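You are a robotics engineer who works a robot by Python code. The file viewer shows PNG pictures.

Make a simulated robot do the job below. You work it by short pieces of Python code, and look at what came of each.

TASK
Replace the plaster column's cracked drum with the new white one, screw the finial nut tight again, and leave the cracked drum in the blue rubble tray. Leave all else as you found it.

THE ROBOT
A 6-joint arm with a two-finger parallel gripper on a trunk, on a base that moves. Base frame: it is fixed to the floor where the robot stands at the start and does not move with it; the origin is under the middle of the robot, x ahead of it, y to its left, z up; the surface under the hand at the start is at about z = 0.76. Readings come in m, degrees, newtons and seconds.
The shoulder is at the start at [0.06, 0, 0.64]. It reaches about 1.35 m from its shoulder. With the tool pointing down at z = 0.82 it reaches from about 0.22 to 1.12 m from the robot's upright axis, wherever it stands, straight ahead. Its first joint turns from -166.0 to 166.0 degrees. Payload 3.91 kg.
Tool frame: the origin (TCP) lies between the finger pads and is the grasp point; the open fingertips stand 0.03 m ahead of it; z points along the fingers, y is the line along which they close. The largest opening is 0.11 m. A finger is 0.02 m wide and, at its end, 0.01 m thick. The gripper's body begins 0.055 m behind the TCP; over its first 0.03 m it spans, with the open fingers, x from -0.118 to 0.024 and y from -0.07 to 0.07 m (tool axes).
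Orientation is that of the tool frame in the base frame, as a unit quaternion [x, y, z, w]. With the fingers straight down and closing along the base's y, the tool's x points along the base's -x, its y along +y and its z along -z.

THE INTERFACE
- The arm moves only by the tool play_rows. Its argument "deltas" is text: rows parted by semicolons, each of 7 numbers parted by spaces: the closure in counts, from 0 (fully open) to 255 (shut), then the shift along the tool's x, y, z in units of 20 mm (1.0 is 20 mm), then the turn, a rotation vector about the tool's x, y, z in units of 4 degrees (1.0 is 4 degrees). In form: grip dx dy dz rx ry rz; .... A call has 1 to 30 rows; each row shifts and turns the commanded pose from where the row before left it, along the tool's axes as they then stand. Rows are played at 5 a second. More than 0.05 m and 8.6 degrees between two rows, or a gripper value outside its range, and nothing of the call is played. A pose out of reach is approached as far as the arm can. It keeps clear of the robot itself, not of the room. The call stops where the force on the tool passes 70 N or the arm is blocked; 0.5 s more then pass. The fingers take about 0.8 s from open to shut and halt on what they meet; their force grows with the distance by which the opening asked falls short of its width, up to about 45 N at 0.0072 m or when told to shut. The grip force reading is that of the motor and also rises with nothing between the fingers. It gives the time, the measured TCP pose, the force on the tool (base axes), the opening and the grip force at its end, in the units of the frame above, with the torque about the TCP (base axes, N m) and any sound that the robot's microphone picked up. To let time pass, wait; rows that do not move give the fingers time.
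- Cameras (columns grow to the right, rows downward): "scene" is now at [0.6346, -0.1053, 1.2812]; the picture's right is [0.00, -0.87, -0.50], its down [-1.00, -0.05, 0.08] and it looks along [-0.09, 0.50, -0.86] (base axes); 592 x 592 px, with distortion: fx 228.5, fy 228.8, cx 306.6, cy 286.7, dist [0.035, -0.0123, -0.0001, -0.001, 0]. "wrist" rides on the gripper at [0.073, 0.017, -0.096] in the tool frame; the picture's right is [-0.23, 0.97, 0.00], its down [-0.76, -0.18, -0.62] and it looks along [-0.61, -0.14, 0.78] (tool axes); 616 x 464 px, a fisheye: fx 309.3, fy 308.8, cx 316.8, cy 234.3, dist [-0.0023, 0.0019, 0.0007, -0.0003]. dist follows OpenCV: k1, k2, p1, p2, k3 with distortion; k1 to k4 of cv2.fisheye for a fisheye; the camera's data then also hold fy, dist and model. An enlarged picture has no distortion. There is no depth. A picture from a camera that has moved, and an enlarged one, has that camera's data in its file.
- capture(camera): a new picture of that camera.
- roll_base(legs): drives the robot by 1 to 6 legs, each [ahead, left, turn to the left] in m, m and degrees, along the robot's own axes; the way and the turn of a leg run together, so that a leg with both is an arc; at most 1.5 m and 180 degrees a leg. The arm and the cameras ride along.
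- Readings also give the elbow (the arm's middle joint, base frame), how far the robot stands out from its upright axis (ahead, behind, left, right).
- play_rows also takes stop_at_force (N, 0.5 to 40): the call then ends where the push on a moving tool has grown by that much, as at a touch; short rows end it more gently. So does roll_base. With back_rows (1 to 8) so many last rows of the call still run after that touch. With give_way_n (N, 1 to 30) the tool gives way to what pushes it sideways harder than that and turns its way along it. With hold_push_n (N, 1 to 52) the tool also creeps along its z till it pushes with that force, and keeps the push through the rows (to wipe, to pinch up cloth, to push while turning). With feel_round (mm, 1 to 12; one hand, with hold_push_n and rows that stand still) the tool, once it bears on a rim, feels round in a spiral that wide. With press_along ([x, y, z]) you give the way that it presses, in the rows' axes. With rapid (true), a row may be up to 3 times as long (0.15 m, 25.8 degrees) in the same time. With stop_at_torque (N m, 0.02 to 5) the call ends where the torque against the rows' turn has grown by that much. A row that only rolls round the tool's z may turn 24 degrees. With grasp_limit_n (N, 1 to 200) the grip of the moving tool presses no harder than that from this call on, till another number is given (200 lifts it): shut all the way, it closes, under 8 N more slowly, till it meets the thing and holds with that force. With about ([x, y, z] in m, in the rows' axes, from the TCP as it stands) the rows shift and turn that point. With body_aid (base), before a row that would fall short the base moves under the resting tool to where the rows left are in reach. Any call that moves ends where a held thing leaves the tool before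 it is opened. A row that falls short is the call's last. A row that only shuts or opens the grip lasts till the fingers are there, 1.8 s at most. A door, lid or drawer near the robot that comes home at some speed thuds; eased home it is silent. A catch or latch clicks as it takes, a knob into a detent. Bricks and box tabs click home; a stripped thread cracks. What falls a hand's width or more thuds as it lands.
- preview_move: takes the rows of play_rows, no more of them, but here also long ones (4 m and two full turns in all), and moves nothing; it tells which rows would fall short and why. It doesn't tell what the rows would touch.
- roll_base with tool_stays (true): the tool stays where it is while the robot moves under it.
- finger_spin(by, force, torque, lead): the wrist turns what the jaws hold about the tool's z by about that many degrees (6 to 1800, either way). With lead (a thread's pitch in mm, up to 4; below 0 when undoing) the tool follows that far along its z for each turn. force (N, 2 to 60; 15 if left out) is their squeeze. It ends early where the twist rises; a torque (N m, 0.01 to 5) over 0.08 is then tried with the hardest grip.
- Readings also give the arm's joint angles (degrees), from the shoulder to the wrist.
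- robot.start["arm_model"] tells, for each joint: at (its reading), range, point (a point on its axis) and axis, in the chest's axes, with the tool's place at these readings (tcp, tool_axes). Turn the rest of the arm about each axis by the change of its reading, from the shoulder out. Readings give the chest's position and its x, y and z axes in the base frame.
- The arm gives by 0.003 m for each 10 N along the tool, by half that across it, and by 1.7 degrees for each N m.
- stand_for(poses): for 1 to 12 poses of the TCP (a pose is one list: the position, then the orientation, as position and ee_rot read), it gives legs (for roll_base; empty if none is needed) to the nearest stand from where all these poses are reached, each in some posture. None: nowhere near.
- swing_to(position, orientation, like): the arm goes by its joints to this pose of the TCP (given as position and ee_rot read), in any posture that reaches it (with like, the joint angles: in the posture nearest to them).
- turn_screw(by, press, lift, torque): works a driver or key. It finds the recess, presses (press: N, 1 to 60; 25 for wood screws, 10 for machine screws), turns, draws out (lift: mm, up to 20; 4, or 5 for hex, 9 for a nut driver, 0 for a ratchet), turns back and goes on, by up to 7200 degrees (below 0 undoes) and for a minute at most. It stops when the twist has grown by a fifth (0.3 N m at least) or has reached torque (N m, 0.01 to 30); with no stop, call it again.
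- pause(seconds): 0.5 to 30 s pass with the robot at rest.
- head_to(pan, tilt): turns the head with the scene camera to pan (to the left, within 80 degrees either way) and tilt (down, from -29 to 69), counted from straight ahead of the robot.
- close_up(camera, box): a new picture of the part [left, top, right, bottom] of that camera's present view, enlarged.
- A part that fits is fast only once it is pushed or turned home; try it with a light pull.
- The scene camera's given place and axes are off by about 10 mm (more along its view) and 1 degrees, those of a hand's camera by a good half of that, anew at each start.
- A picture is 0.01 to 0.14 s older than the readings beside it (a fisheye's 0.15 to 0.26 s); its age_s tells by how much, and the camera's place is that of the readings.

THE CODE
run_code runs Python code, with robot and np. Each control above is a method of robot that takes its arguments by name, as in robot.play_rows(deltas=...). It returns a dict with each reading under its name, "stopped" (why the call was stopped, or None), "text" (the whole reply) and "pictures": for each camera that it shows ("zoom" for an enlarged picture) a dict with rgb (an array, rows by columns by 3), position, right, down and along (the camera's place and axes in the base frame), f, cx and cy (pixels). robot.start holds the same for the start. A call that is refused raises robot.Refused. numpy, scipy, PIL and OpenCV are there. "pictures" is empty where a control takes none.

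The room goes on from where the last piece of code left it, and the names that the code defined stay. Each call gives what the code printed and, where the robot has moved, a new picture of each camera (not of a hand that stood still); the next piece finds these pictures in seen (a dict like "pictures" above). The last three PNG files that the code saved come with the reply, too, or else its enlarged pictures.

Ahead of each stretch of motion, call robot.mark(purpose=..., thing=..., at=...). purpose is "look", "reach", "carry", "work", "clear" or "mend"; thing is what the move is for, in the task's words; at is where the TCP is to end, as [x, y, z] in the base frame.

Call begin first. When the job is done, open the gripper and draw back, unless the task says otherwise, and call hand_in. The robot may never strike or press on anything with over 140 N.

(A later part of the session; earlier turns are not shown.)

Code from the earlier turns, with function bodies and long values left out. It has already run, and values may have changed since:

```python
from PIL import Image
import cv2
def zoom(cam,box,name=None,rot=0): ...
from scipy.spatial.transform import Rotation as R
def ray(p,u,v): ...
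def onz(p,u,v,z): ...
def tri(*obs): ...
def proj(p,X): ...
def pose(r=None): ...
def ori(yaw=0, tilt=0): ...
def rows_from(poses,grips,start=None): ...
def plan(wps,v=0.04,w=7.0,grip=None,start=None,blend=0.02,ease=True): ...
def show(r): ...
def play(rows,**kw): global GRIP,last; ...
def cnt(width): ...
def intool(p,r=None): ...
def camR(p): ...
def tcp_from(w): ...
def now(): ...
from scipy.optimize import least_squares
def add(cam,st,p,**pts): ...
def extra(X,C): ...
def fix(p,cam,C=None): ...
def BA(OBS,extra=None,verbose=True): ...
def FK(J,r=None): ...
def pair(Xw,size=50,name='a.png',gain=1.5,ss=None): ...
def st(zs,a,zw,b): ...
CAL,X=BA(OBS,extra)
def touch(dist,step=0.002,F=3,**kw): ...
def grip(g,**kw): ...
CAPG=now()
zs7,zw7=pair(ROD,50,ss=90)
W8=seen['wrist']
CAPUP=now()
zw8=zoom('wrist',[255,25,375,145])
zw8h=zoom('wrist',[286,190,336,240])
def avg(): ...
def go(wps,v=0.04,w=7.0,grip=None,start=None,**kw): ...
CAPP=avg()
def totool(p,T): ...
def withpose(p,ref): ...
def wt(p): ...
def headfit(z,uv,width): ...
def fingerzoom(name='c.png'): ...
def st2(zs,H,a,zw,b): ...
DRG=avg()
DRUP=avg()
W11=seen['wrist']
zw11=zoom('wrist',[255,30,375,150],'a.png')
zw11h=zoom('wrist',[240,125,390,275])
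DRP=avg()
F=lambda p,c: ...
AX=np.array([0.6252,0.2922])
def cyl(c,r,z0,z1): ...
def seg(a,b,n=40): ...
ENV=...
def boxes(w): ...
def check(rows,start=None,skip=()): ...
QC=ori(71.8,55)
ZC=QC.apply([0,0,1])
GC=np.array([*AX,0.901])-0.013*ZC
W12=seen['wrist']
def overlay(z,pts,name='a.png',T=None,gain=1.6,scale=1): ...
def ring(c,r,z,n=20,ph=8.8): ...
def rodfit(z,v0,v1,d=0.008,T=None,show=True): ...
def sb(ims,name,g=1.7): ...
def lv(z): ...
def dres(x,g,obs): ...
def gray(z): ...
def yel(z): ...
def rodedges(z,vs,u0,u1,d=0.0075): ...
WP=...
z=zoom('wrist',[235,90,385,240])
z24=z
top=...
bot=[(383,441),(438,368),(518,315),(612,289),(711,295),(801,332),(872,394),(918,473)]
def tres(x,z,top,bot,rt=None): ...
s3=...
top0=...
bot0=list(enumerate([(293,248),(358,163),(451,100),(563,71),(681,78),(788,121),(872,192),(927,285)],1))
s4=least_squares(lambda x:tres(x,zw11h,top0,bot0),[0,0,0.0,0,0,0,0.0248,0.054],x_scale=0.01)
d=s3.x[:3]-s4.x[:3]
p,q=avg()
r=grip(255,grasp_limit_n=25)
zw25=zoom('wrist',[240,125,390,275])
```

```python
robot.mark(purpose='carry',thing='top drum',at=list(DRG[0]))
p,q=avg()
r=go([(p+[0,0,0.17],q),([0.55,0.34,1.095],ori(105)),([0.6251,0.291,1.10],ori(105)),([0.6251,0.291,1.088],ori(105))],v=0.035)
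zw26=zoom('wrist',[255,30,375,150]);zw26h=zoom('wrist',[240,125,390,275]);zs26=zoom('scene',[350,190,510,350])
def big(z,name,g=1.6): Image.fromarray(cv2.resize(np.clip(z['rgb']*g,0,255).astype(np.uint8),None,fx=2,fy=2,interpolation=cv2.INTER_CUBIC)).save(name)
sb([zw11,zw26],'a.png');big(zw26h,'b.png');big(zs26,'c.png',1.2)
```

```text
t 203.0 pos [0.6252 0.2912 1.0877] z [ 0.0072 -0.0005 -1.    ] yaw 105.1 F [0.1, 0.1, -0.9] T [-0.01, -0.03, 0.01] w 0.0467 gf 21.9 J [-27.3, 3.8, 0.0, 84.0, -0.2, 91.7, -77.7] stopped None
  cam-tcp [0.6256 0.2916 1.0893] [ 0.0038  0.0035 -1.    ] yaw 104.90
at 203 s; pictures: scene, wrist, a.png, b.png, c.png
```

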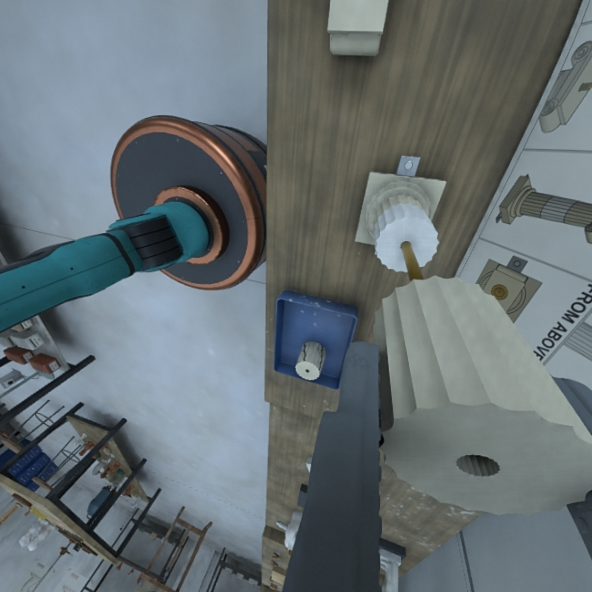

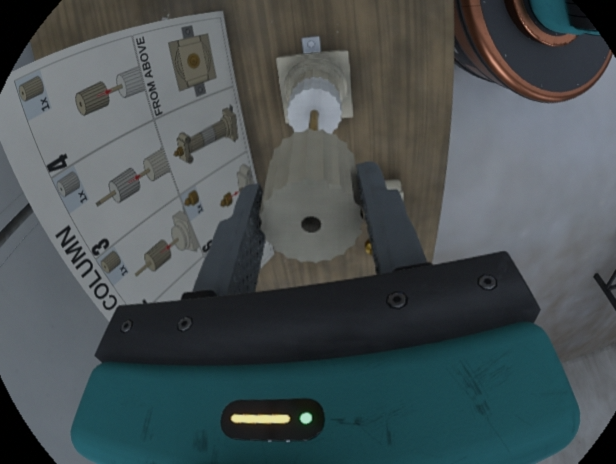

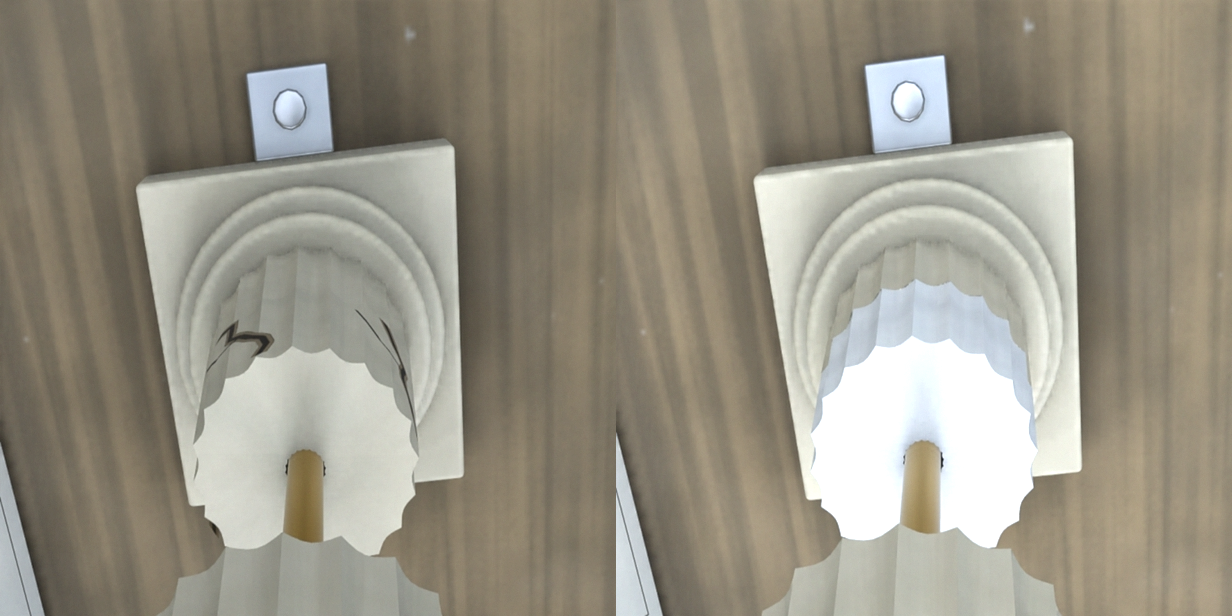

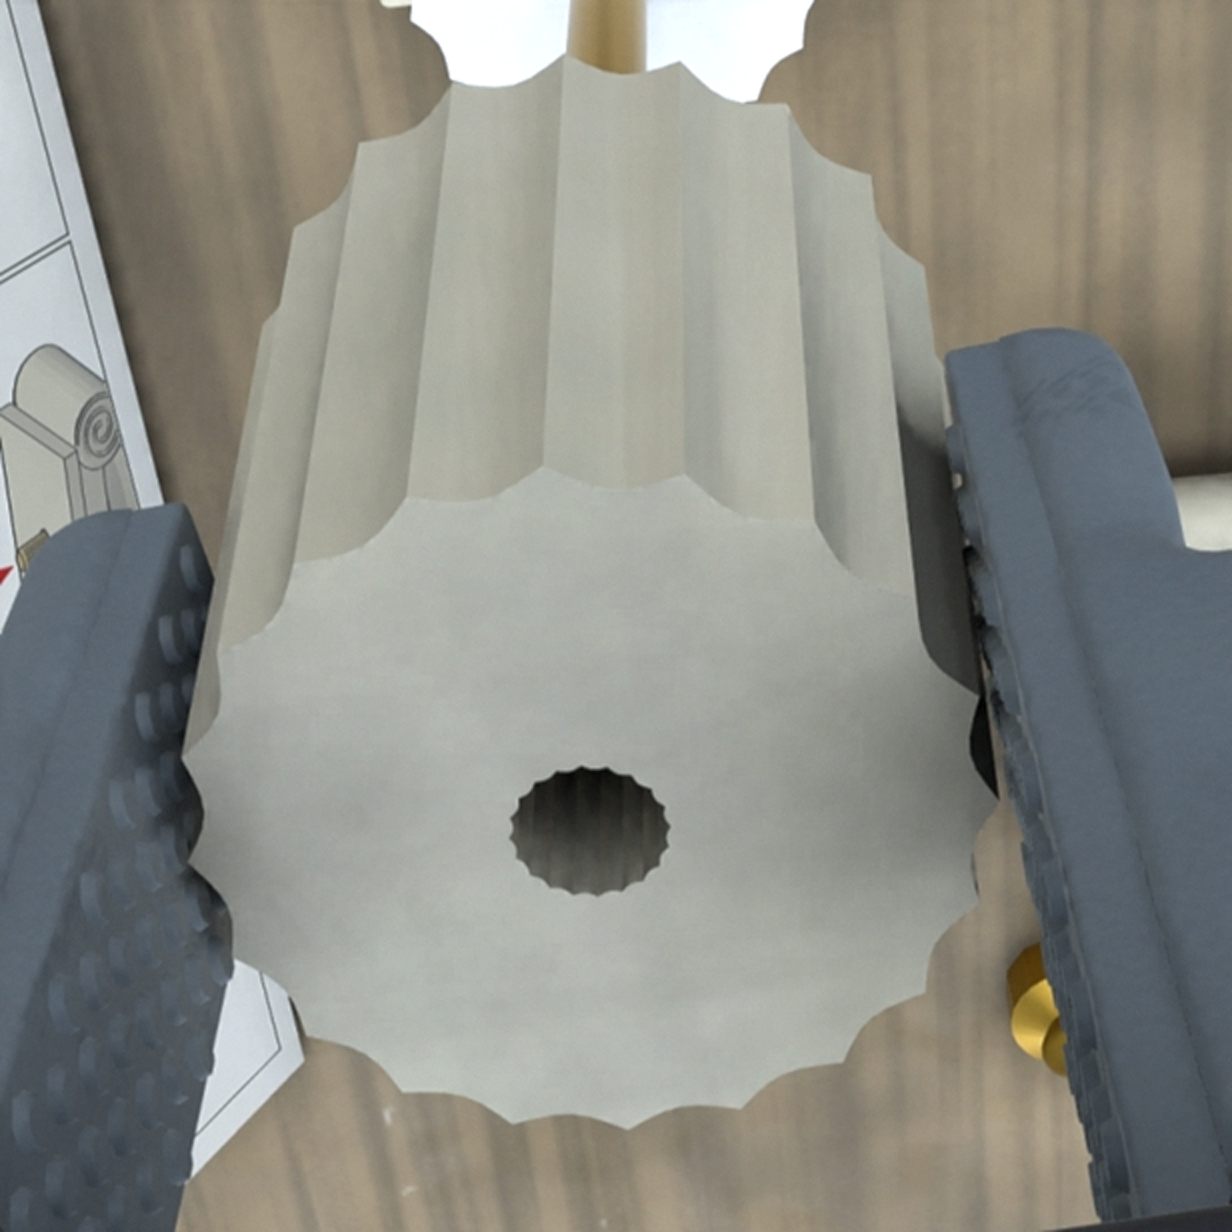

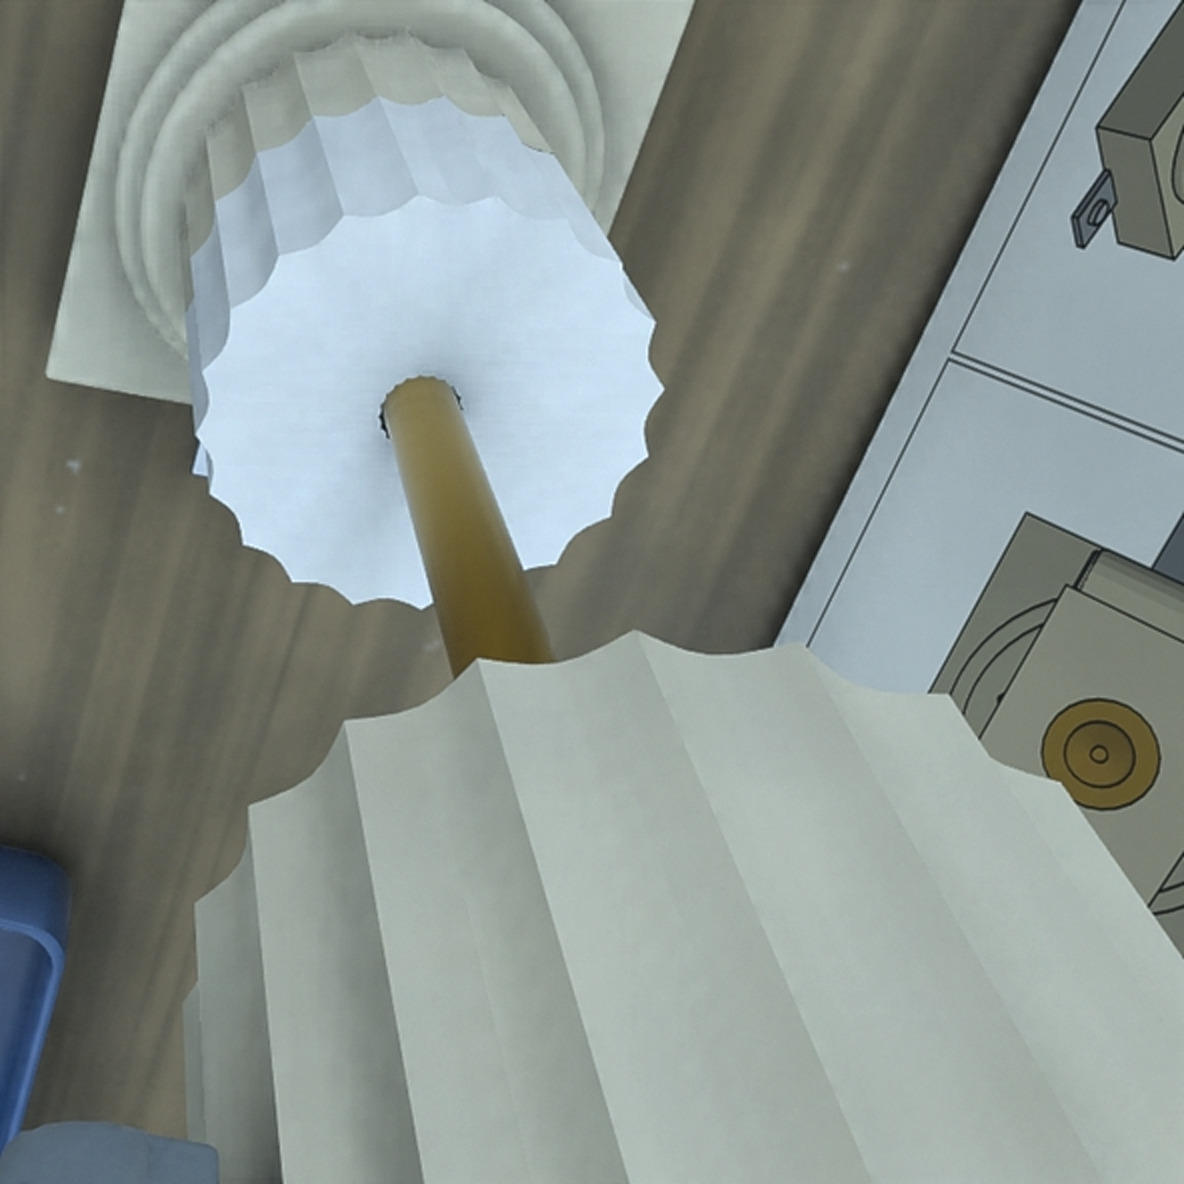

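```python
top1=[(0,(183,757)),(1,(219,654)),(2,(296,562)),(3,(409,497)),(4,(544,465)),(5,(684,473)),(6,(814,520)),(8,(979,696)),(9,(999,799)),(10,(978,902)),(11,(924,993)),(12,(843,1061)),(13,(740,1109)),(14,(627,1129)),(15,(512,1124)),(16,(402,1092)),(17,(307,1036)),(18,(233,958)),(19,(188,862))]
bot1=list(enumerate([(293,228),(359,144),(452,82),(564,54),(680,61),(788,104),(871,175),(924,268)],1))
s5=least_squares(lambda x:tres(x,zw26h,top1,bot1),[0,0,0.0,0,0,0,0.0248,0.054],x_scale=0.01);print(s5.x,s5.fun.std())
bc=lambda x:x[:3]+R.from_rotvec(x[3:6]).apply([0,0,x[7]])
print('bottom old',bc(s4.x),'new',bc(s5.x))
# relative hand pose by feature registration against known planes
def relpose(Wa,Wb,Ta):
    ga,gb=[cv2.cvtColor(w['rgb'],cv2.COLOR_RGB2GRAY) for w in (Wa,Wb)]
    gb=np.clip(gb*(ga.mean()/gb.mean()),0,255).astype(np.uint8)
    pts=cv2.goodFeaturesToTrack(ga,500,0.01,5);nx,ok,err=cv2.calcOpticalFlowPyrLK(ga,gb,pts,None,winSize=(13,13),maxLevel=2)
    return pts[ok[:,0]==1,0],nx[ok[:,0]==1,0]
nsh=np.cross(X['shBR']-X['shBL'],X['shTL']-X['shBL']);nsh/=np.linalg.norm(nsh)
def sheetobs(Wa,Wb,Ta):
    A,B=relpose(Wa,Wb,Ta);out=[];M=np.linalg.pinv(np.array([X['shBR']-X['shBL'],X['shTL']-X['shBL']]).T)
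    for a,b in zip(A,B):
        if a[0]>225 or a[1]>280 or (a[0]>160 and a[1]>200): continue
        o,d=ray(wt(Wa),*a);o=Ta[0]+Ta[1].apply(o);d=Ta[1].apply(d);x=o+d*((X['shBL']-o)@nsh)/(d@nsh);uv=M@(x-X['shBL'])
        if (uv>0.04).all() and (uv<0.96).all(): out.append((x,Wb,b))
    return out
def back(z,uv,zz,T):
    o,d=ray(wt(z),*uv);o=T[0]+T[1].apply(o);d=T[1].apply(d);return o+d*(zz-o[2])/d[2]
def pnp(obs,T):
    def rs(x):
        p=T[0]+x[:3];q=T[1]*R.from_rotvec(x[3:]);qi=q.inv()
        return np.concatenate([proj(wt(z),qi.apply(P-p))-uv for P,z,uv in obs])
    s=least_squares(rs,np.zeros(6),loss='soft_l1',f_scale=0.3,x_scale=0.01);print('pnp',len(obs),s.x,np.median(np.abs(s.fun)));return T[0]+s.x[:3],T[1]*R.from_rotvec(s.x[3:])
W26=seen['wrist']
obs=sheetobs(W11,W26,DRUP)
for a,b,zz in [((290,108),(908,101),0.764),((247,73),(865,65),0.762),((326,64),(944,56),0.762),((464,477),(1082,471),0.784),((190,506),(807,500),0.784),((306,469),(924,460),0.916)]:
    obs.append((back(zw11,a,zz,DRUP),zw26,np.array(b)-[616,0]))
T26=pnp(obs,DRUP)
print('bottom world old',DRUP[0]+DRUP[1].apply(bc(s4.x)),'top old',DRUP[0]+DRUP[1].apply(s4.x[:3]),'new',T26[0]+T26[1].apply(bc(s5.x)))
for zz in (0.916,0.918): print(back(zw11,(306,469),zz,DRUP))
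```

```text
[-0.0014  0.0002  0.0029  0.0038 -0.0031 -0.0343  0.025   0.0544] 0.3757339915636227
bottom old [-0.0021  0.      0.0551] new [-0.0016 -0.      0.0574]
pnp 175 [ 0.      0.0019  0.0003  0.0011  0.0006 -0.0019] 0.04154179093316657
bottom world old [0.6246 0.2919 1.0357] top old [0.6246 0.2906 1.09  ] new [0.6249 0.2934 1.0338]
[0.6255 0.2936 0.916 ]
[0.6255 0.293  0.918 ]
at 203 s; pictures: none, as the robot has not moved
```

```python
p,q=avg();d=np.array([0.0002,-0.0005,0])
P=[p+d*min(1,i/2)+[0,0,-z] for i,z in enumerate(np.cumsum([0.005]*3+[0.003]*7+[0.005]*14+[0.0025]*5),1)]
r=play(rows_from([(x,q) for x in P],[255]*len(P),start=(p,q)),stop_at_force=6);print(now()[0])
```

```text
t 209.5 pos [0.6248 0.2907 0.9739] z [ 0.006  -0.0021 -1.    ] yaw 105.1 F [-0.3, 0.4, -0.3] T [0.03, -0.01, -0.02] w 0.0467 gf 21.5 J [-27.3, 3.7, 0.0, 96.0, -0.2, 79.9, -77.7] stopped stopped in row 29: the force on the tool changed by as much as was asked; the commanded pose now lies on the row's line, as far along as the tool got
[0.6259 0.2912 0.9759]
at 210 s; pictures: scene, wrist
```

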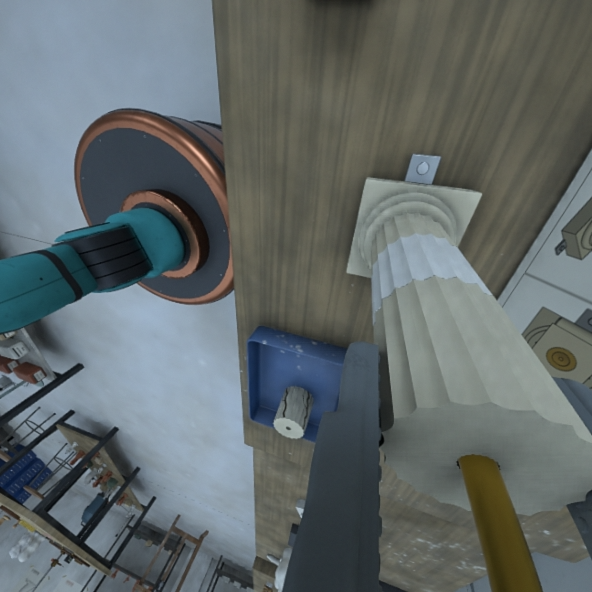

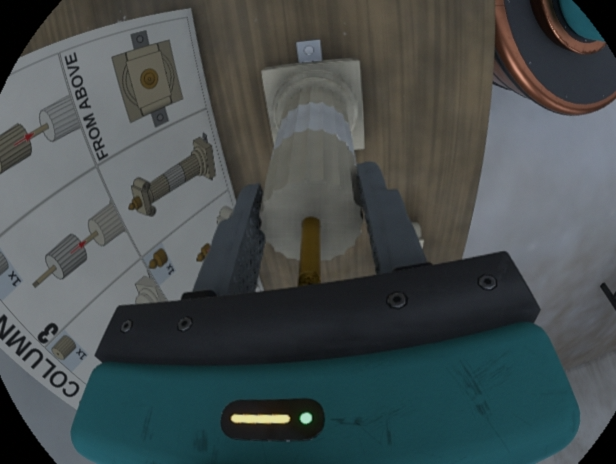

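```python
robot.mark(purpose='clear',thing='top drum',at=[*AX,1.06])
grip(cnt(0.066))
robot.mark(purpose='reach',thing='capital',at=list(CAPP[0]))
p,q=avg()
r=go([(p+[0,0,0.085],q),([0.56,0.40,1.05],ori(102)),(CAPP[0]+[0,0,0.09],ori(98.9)),(CAPP[0]+[0,0,0.025],ori(98.9))],grip=cnt(0.078))
z27=zoom('wrist',[215,70,395,250]);big(z27,'a.png')
Image.fromarray(cv2.resize(np.clip(W8['rgb'][85:285,210:410]*1.6,0,255).astype(np.uint8),None,fx=5,fy=5,interpolation=cv2.INTER_CUBIC)).save('b.png');sb([zw8h],'c.png')
```

```text
t 210.1 pos [0.6255 0.2918 0.9742] z [ 0.006  -0.0021 -1.    ] yaw 105.1 F [0.6, -0.7, 1.0] T [-0.02, 0.0, 0.04] w 0.0657 gf 0.1 J [-27.4, 3.7, 0.0, 96.0, -0.2, 79.9, -77.6] stopped None
t 213.4 pos [0.5072 0.4762 0.8268] z [-0.0043  0.0011 -1.    ] yaw 99.1 F [0.2, -0.4, 0.7] T [-0.04, -0.02, 0.02] w 0.0765 gf 0.0 J [-46.8, 8.4, 0.0, 106.1, 0.3, 65.3, -52.3] stopped None
  cam-tcp [0.507  0.477  0.8274] [-0.0047  0.0054 -1.    ] yaw 98.96
at 213 s; pictures: scene, wrist, a.png, b.png, c.png
```

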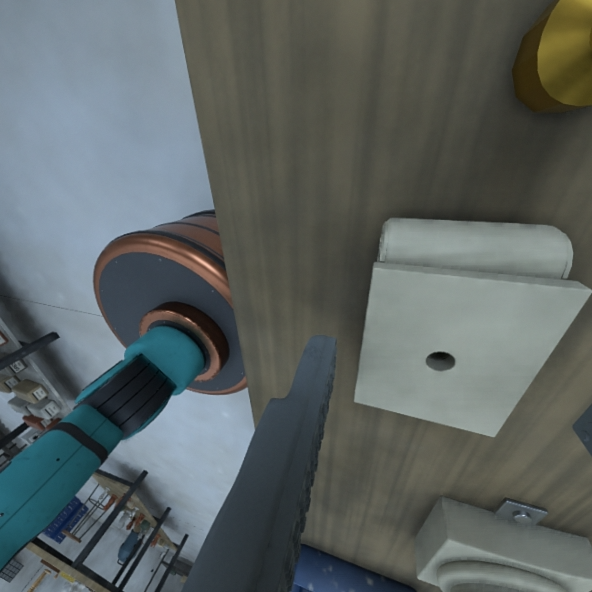

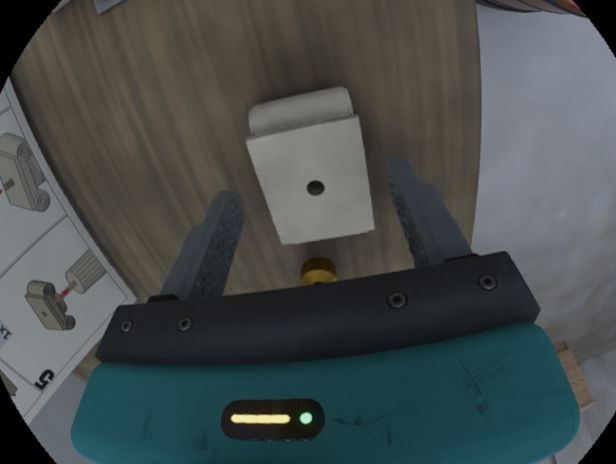

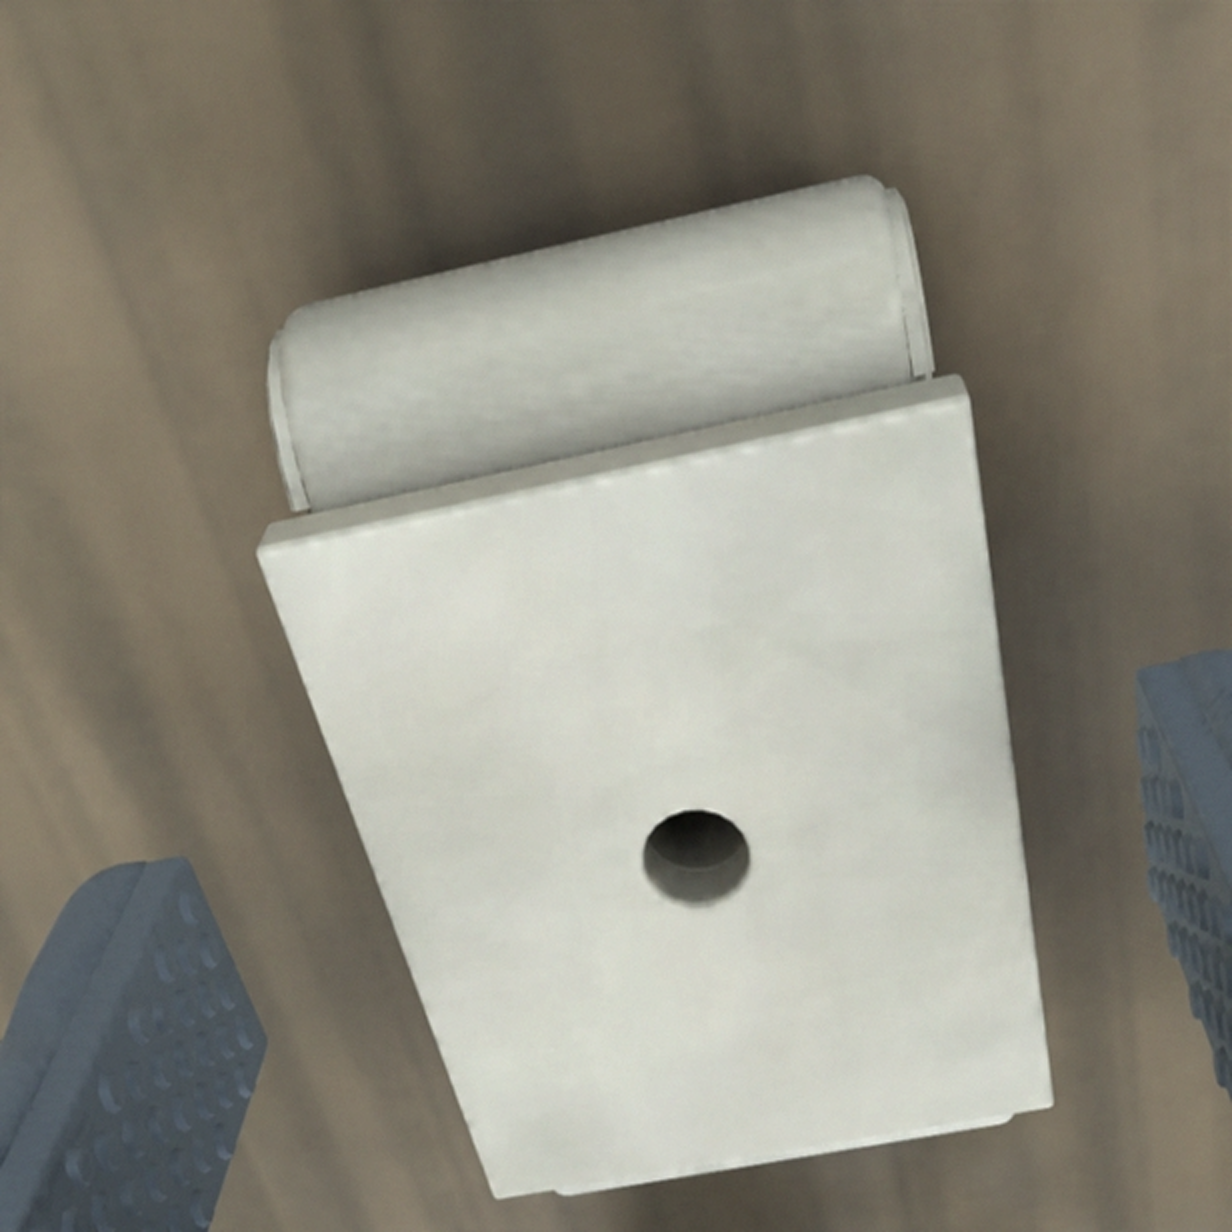

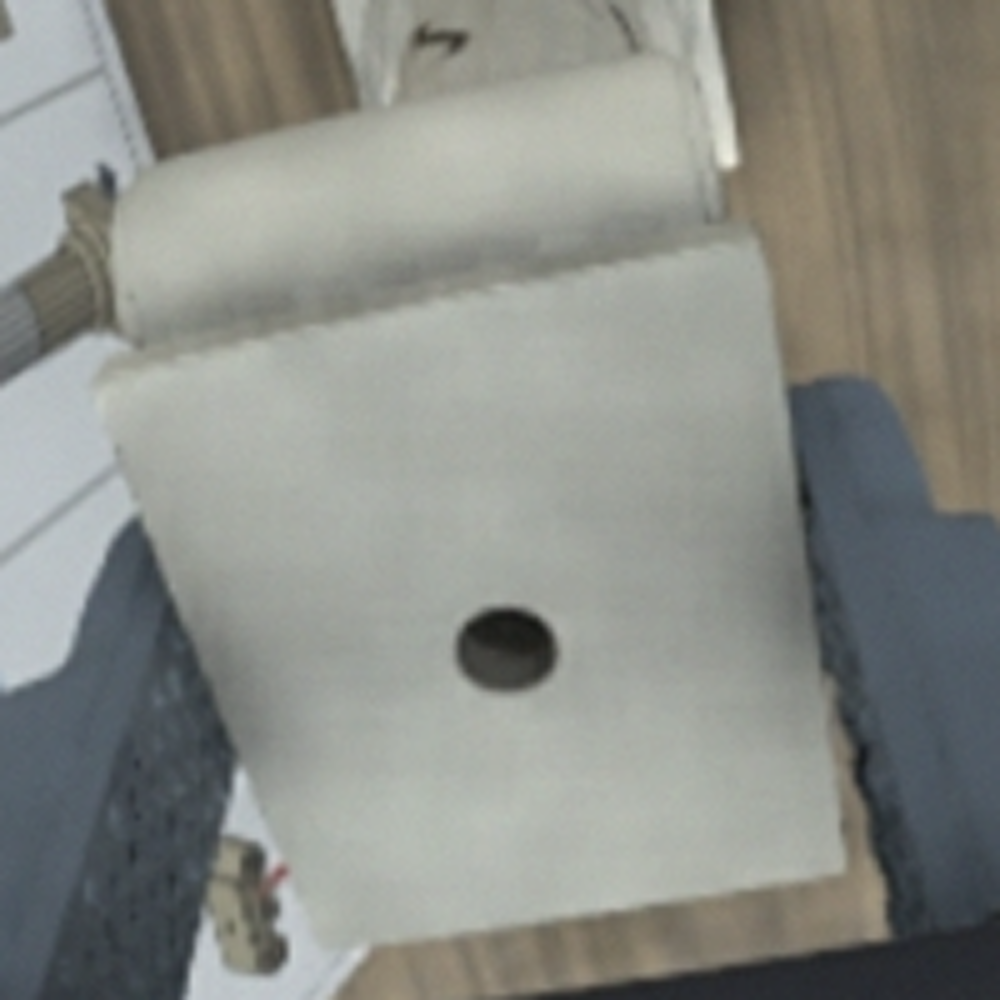

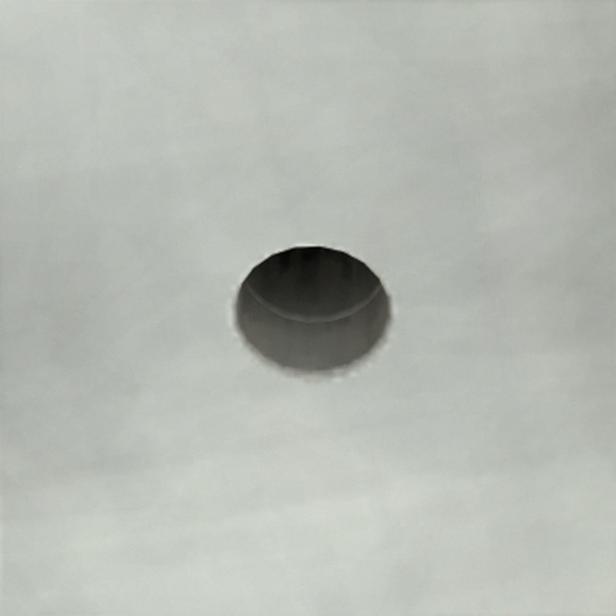

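```python
CM=np.array([[.0336,-.0277,0],[.0336,.0277,0],[-.0336,.0277,0],[-.0336,-.0277,0],[0,0,0]])
def capfit(z,uv):
    s=least_squares(lambda x:(proj(wt(z),x[:3]+R.from_rotvec(x[3:]).apply(CM))-np.array(uv)).ravel(),[0,0,0.02,0,0,0],x_scale=0.01);print(s.x,s.fun.std());return s.x
c27=capfit(z27,np.array([(257,553),(970,396),(1054,1105),(495,1199),(696,858)])/2-0.25)
c8=capfit(W8,(np.array([(94,388),(763,247),(847,871),(320,952),(507,649)])-2)/5+[210,85])
p,q=avg();d=c27[:3]-c8[:3];print(d)
r=go([(p+q.apply(d),ori(98.9))],v=0.015,grip=cnt(0.068))
r=grip(255,grasp_limit_n=25)
if 0.053<r['grip_width']<0.058:
    robot.mark(purpose='carry',thing='capital',at=list(CAPG[0]))
    p,q=avg()
    r=go([(p+[0,0,0.10],q),([0.55,0.41,1.075],ori(98.8)),([0.6255,0.2922,1.08],ori(98.8)),([0.6255,0.2922,1.068],ori(98.8))],v=0.035)
    zw28=zoom('wrist',[255,25,375,145]);z28=zoom('wrist',[210,85,410,285]);sb([zw8,zw28],'a.png');big(z28,'b.png')
```

```text
[-0.0033  0.0015  0.0373  0.0109  0.0105  0.0061] 0.3541811275573618
[-0.002  -0.0002  0.0113  0.0072  0.0081  0.0072] 0.3284856598424741
[-0.0013  0.0018  0.026 ]
t 214.4 pos [0.5052 0.4781 0.8008] z [ 0.0061 -0.0052 -1.    ] yaw 98.9 F [0.0, 0.3, 0.2] T [0.02, 0.0, -0.01] w 0.0684 gf 0.0 J [-47.3, 9.3, 0.0, 107.9, -0.5, 62.6, -51.5] stopped None
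  cam-tcp [0.5053 0.4791 0.8017] [ 0.0056 -0.0022 -1.    ] yaw 98.99
t 215.5 pos [0.505  0.4779 0.8007] z [ 0.0033 -0.0054 -1.    ] yaw 99.1 F [0.5, -0.2, -0.3] T [-0.01, -0.01, 0.0] w 0.0559 gf 22.3 J [-47.3, 9.4, 0.0, 107.8, -0.5, 62.7, -51.5] stopped None
t 218.9 pos [0.6255 0.2907 1.0684] z [ 0.0002 -0.0028 -1.    ] yaw 98.6 F [0.0, -0.2, -1.1] T [0.0, 0.01, 0.0] w 0.0559 gf 22.7 J [-27.3, 3.7, 0.0, 86.2, -0.2, 89.9, -71.3] stopped None
  cam-tcp [0.6258 0.2913 1.0691] [ 0.0001  0.0003 -1.    ] yaw 98.61
at 219 s; pictures: scene, wrist, a.png, b.png
```

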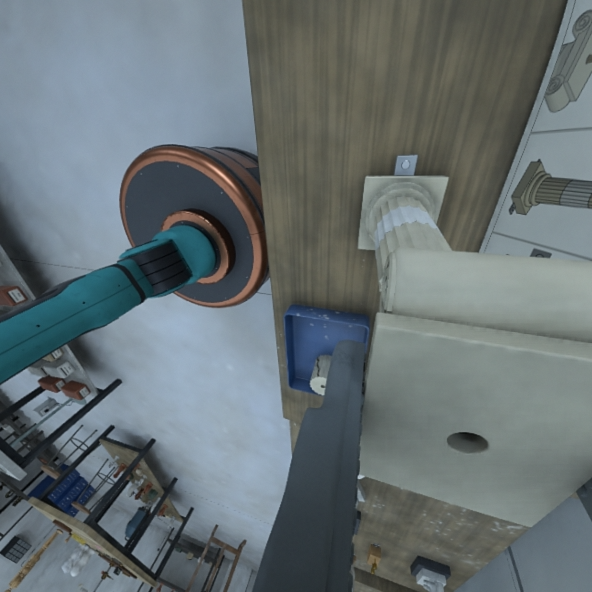

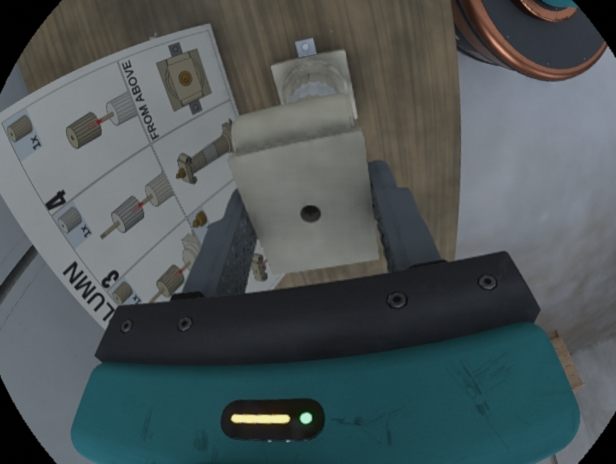

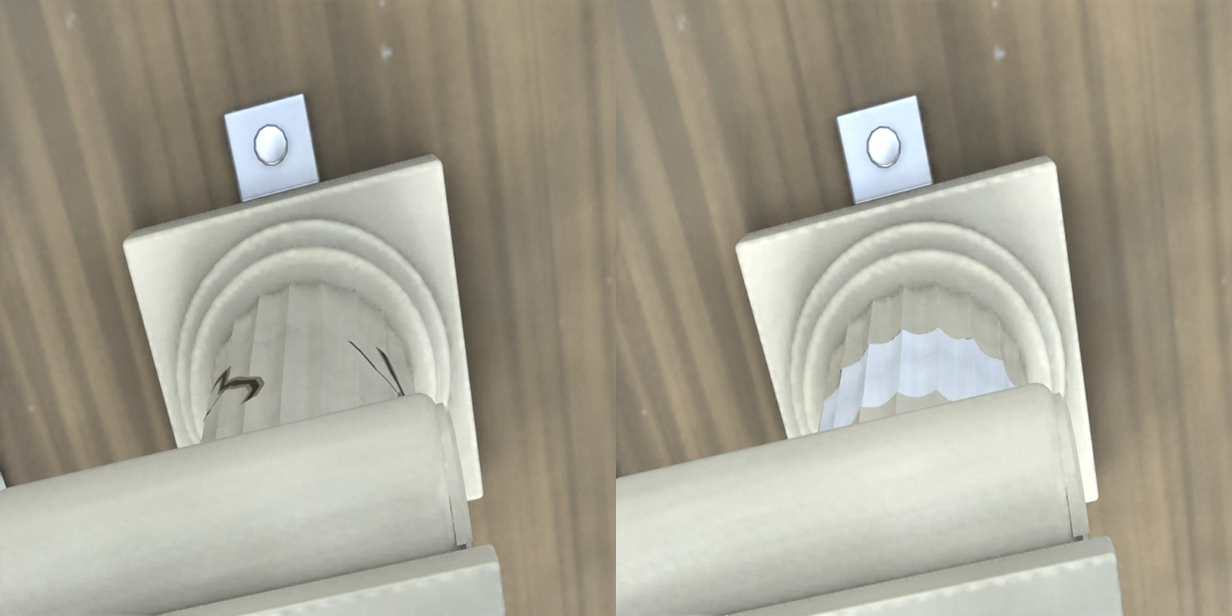

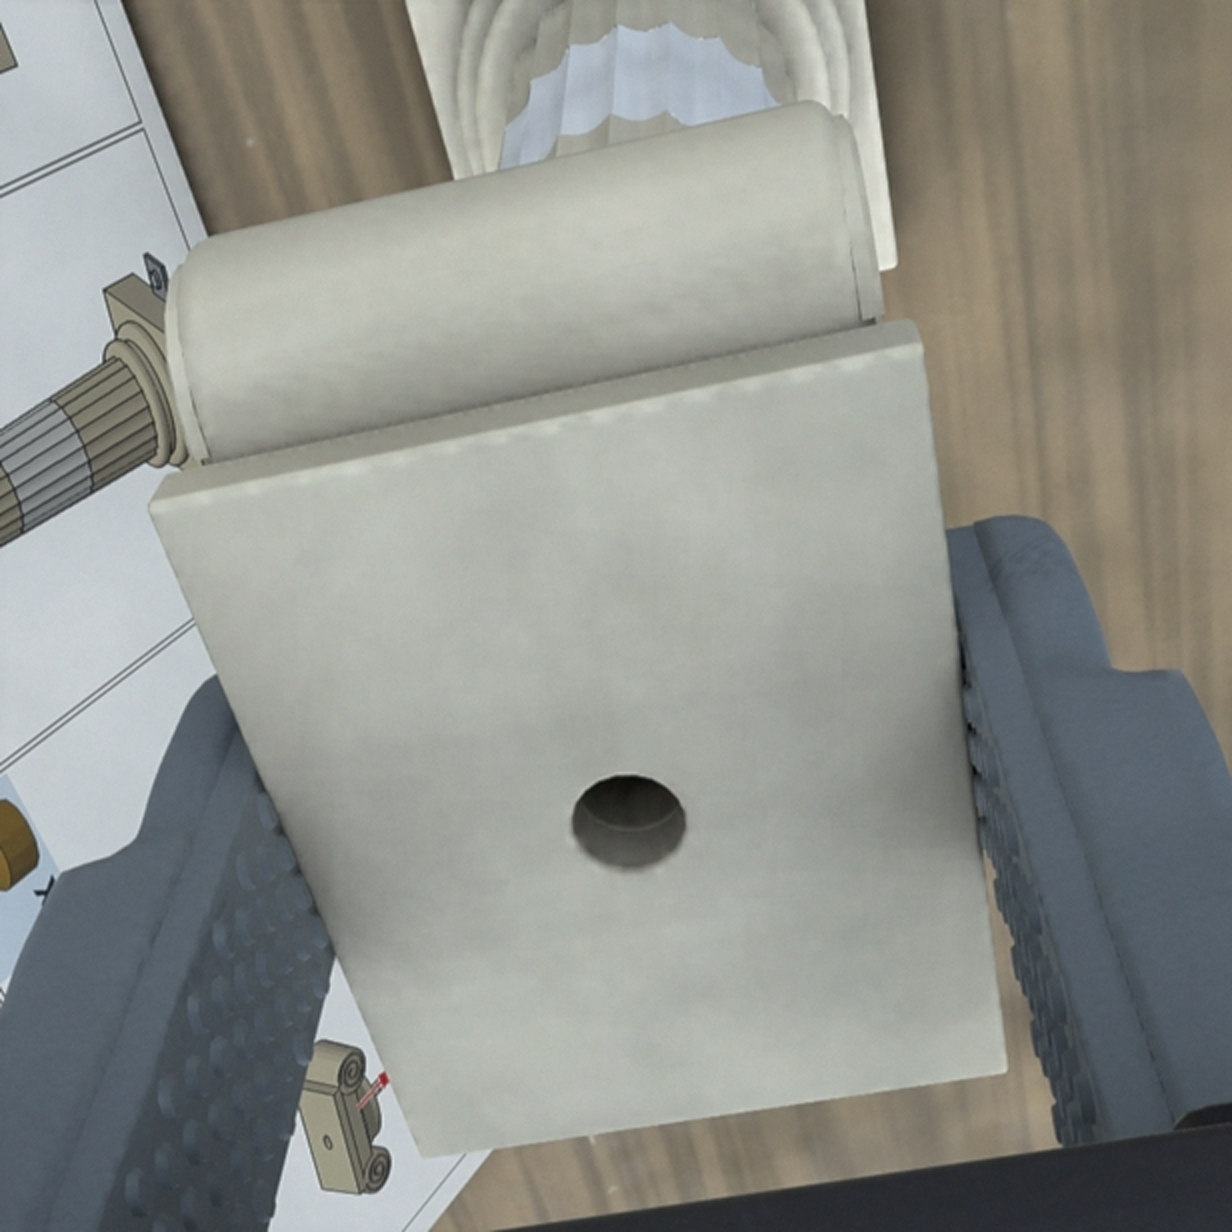

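```python
W28=seen['wrist']
c28=capfit(z28,np.array([(149,510),(922,345),(1007,1072),(421,1158),(629,821)])/2-0.25)
obs=sheetobs(W8,W28,CAPUP)
for a,b,zz in [((271,145),(884,147),0.764),((224,114),(837,116),0.762),((303,94),(916,96),0.762),((483,497),(1098,500),0.784),((123,245),(735,248),0.784),((442,163),(1056,165),0.784)]:
    obs.append((back(zw8,a,zz,CAPUP),zw28,np.array(b)-[616,0]))
T28=pnp(obs,CAPUP)
cb=lambda x,T:T[0]+T[1].apply(x[:3]+R.from_rotvec(x[3:]).apply([0,0,0.032]))
print('old',cb(c8,CAPUP),'new',cb(c28,T28),'old on rod',cb(c8,CAPG), 'rod in tool at grip',onz(wt(zw7),335,378,c8[2]-0.0105),onz(wt(zw7),338,258,c8[2]))
# rod position in the frame of the DRUP view, carried over through the landmarks
lm=[((290,108),(271,145),0.764),((247,73),(224,114),0.762),((326,64),(303,94),0.762),((464,477),(483,497),0.784),((137,188),(123,245),0.784),((455,147),(442,163),0.784)]
T8b=pnp([(back(zw11,a,zz,DRUP),zw8,np.array(b)) for a,b,zz in lm]+sheetobs(W11,W8,DRUP),CAPUP)
print('old in DRUP frame',cb(c8,T8b),'(rod there 0.6251,0.2929)')
```

```text
[-0.0007 -0.      0.01    0.0029 -0.0014  0.0061] 0.726500024874273
pnp 165 [-0.0001 -0.0011 -0.0021 -0.0015 -0.0028  0.0025] 0.04077339907644273
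old [0.6258 0.2944 1.0297] new [0.6255 0.2923 1.0288] old on rod [0.6252 0.2947 0.971 ] rod in tool at grip [-0.0033  0.0003  0.0008] [-0.0023  0.0005  0.0113]
pnp 172 [ 0.0004 -0.0011  0.0004 -0.0006  0.0011 -0.0001] 0.28175286484372464
old in DRUP frame [0.6262 0.2933 1.0301] (rod there 0.6251,0.2929)
at 219 s; pictures: none, as the robot has not moved
```

```python
p,q=avg();d=np.array([-0.0005,0.0017,0])
P=[p+d*min(1,i/2)+[0,0,-z] for i,z in enumerate(np.cumsum([0.003]*20),1)]
r=play(rows_from([(x,q) for x in P],[255]*len(P),start=(p,q)),stop_at_force=6);print(now()[0])
```

```text
t 220.7 pos [0.624  0.292  1.0557] z [ 0.0002 -0.0028 -1.    ] yaw 98.6 F [-0.2, -0.4, -1.0] T [0.01, 0.01, 0.0] w 0.0559 gf 22.7 J [-27.5, 3.6, 0.0, 87.6, -0.2, 88.8, -71.1] stopped stopped in row 6: the force on the tool changed by as much as was asked; the commanded pose now lies on the row's line, as far along as the tool got
[0.6243 0.2925 1.0571]
at 221 s; pictures: scene, wrist
```

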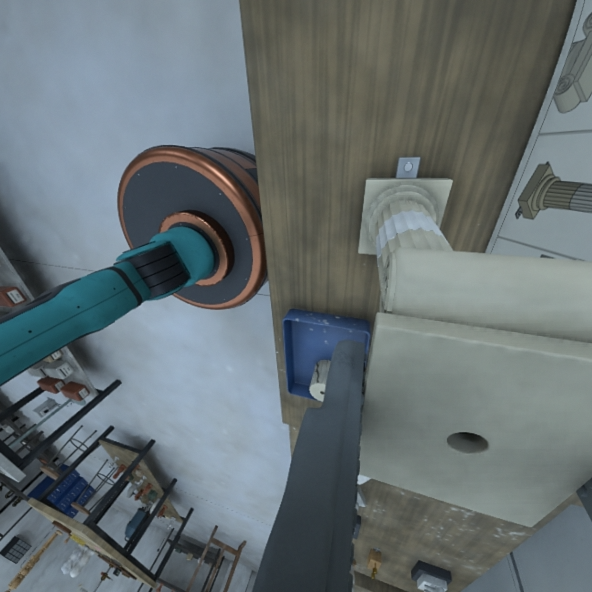

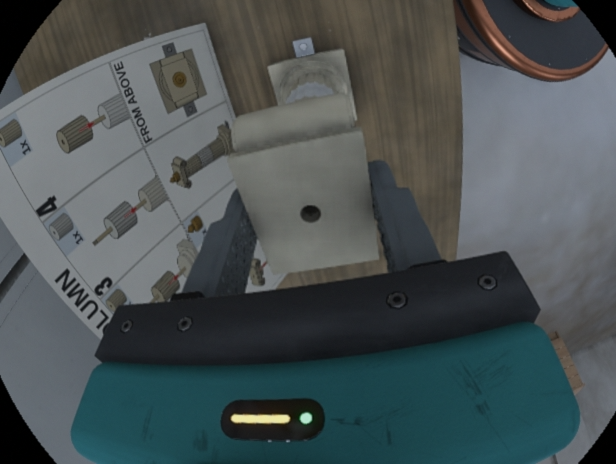

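```python
W29=seen['wrist'];zw29=zoom('wrist',[255,25,375,145]);sb([zw8,zw29],'a.png')
def track(za,zb,pts):
    ga,gb=[cv2.cvtColor(w['rgb'],cv2.COLOR_RGB2GRAY) for w in (za,zb)]
    return cv2.calcOpticalFlowPyrLK(ga,gb,np.float32(pts)[:,None],None,winSize=(21,21),maxLevel=2)[0][:,0]
L8=[((271,145),0.764),((224,114),0.762),((303,94),0.762),((123,245),0.784),((442,163),0.784)]
def reg8(W,zw):
    B=track(zw8,zw,[a for a,_ in L8]);print(B)
    return pnp(sheetobs(W8,W,CAPUP)+[(back(zw8,a,zz,CAPUP),zw,b) for (a,zz),b in zip(L8,B)],CAPUP)
T29=reg8(W29,zw29);print(cb(c28,T29))
```

```text
[[258.9224 143.0202]
 [209.5665 113.1174]
 [290.9554  92.0464]
 [105.6458 249.4775]
 [435.1798 163.2496]]
pnp 161 [-0.0019  0.0005 -0.0139 -0.0028 -0.0019  0.0027] 0.07275107202602271
[0.6236 0.2938 1.0171]
at 221 s; pictures: a.png
```

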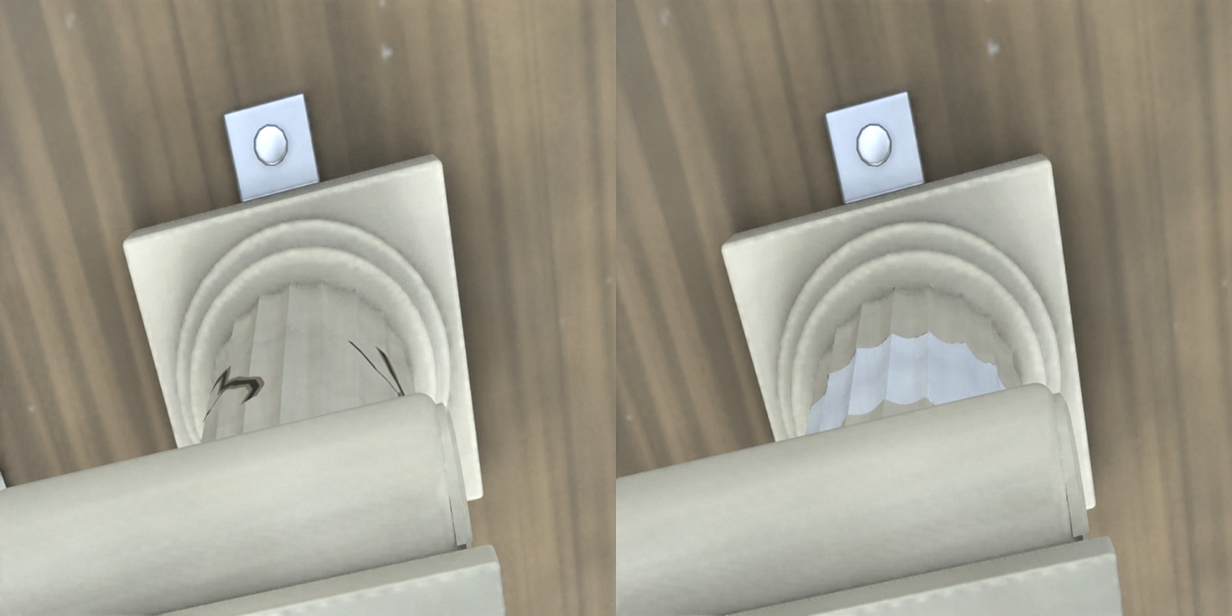

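```python
p,q=avg();d=np.array([0.0016,0.0003,0])
P=[p+d*0.5+[0,0,0.001],p+d+[0,0,0.001]]+[p+d+[0,0,-z] for z in np.cumsum([0.0015]*2+[0.003]*15)]
r=play(rows_from([(x,q) for x in P],[255]*len(P),start=(p,q)),stop_at_force=6);print(now()[0])
```

```text
t 223.2 pos [0.6264 0.2926 1.0439] z [-0.0017  0.0041 -1.    ] yaw 98.6 F [0.2, -0.3, -1.3] T [0.02, 0.0, 0.0] w 0.0559 gf 22.8 J [-27.3, 3.6, 0.0, 88.8, 0.2, 87.3, -71.3] stopped stopped in row 10: the force on the tool changed by as much as was asked; the commanded pose now lies on the row's line, as far along as the tool got
[0.6261 0.2945 1.0464]
at 223 s; pictures: scene, wrist
```

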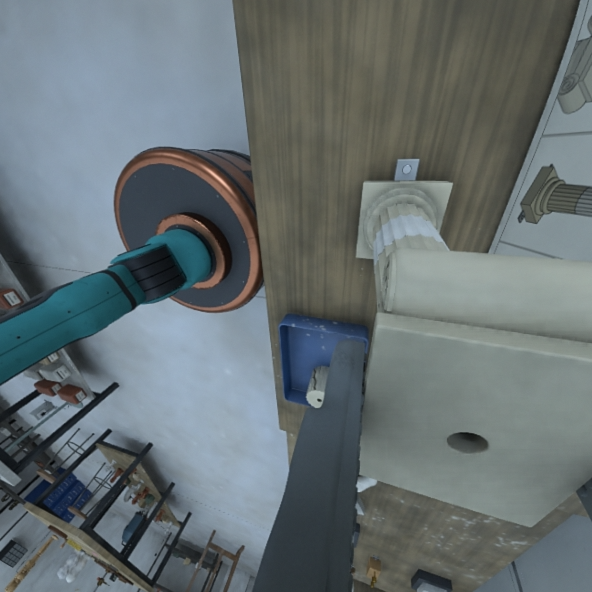

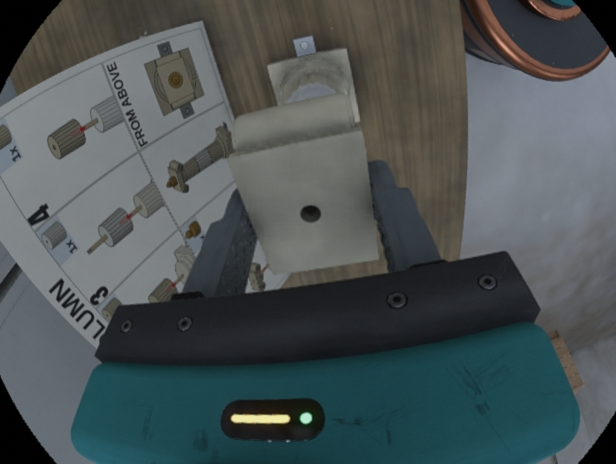

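```python
robot.mark(purpose='work',thing='capital',at=list(CAPG[0]))
r=play('; '.join(['255 0 0 0 0 0 0']*3),hold_push_n=8,feel_round=2);print(r['text']);print(now()[0])
z30=zoom('wrist',[210,30,440,280]);big(z30,'a.png')
```

```text
t 242.6 pos [0.6245 0.2911 1.0118] z [ 0.0039  0.0045 -1.    ] yaw 97.7 F [2.4, 2.9, 6.2] T [0.0, -0.16, 0.03] w 0.0559 gf 22.6 J [-27.3, 3.4, 0.0, 92.4, 0.1, 83.7, -70.5] stopped None
t: 242.6
position: [0.6245, 0.2911, 1.0118]
ee_rot: [0.753, -0.658, 0.0, -0.003]
force: [2.4, 2.9, 6.2]
mean force: [-0.48, -0.23, 5.69]
wrist_torque: [0.0, -0.16, 0.03]
grip_width: 0.0559
grip_force: 22.6
joint angles: [-27.3, 3.4, 0.0, 92.4, 0.1, 83.7, -70.5]
elbow: [0.1335, 0.0378, 1.2299]
joints allow a turn about the tool's z of: [240.0, -100.0]
the tool went since the first touch: [-0.0005, -0.0008, 0.0]
robot x, y, heading: [-0.0003, 0.0007, 0.2]
stands out: [0.683, 0.305, 0.405, 0.305]
chest position: [0.0622, 0.0001, 0.6396]
chest axes: [[1.0, -0.0001, -0.0029], [0.0001, 1.0, -0.0012], [0.0029, 0.0012, 1.0]]
head pan, tilt: [15.1, 28.1]
[0.6261 0.293  1.0125]
at 243 s; pictures: scene, wrist, a.png
```

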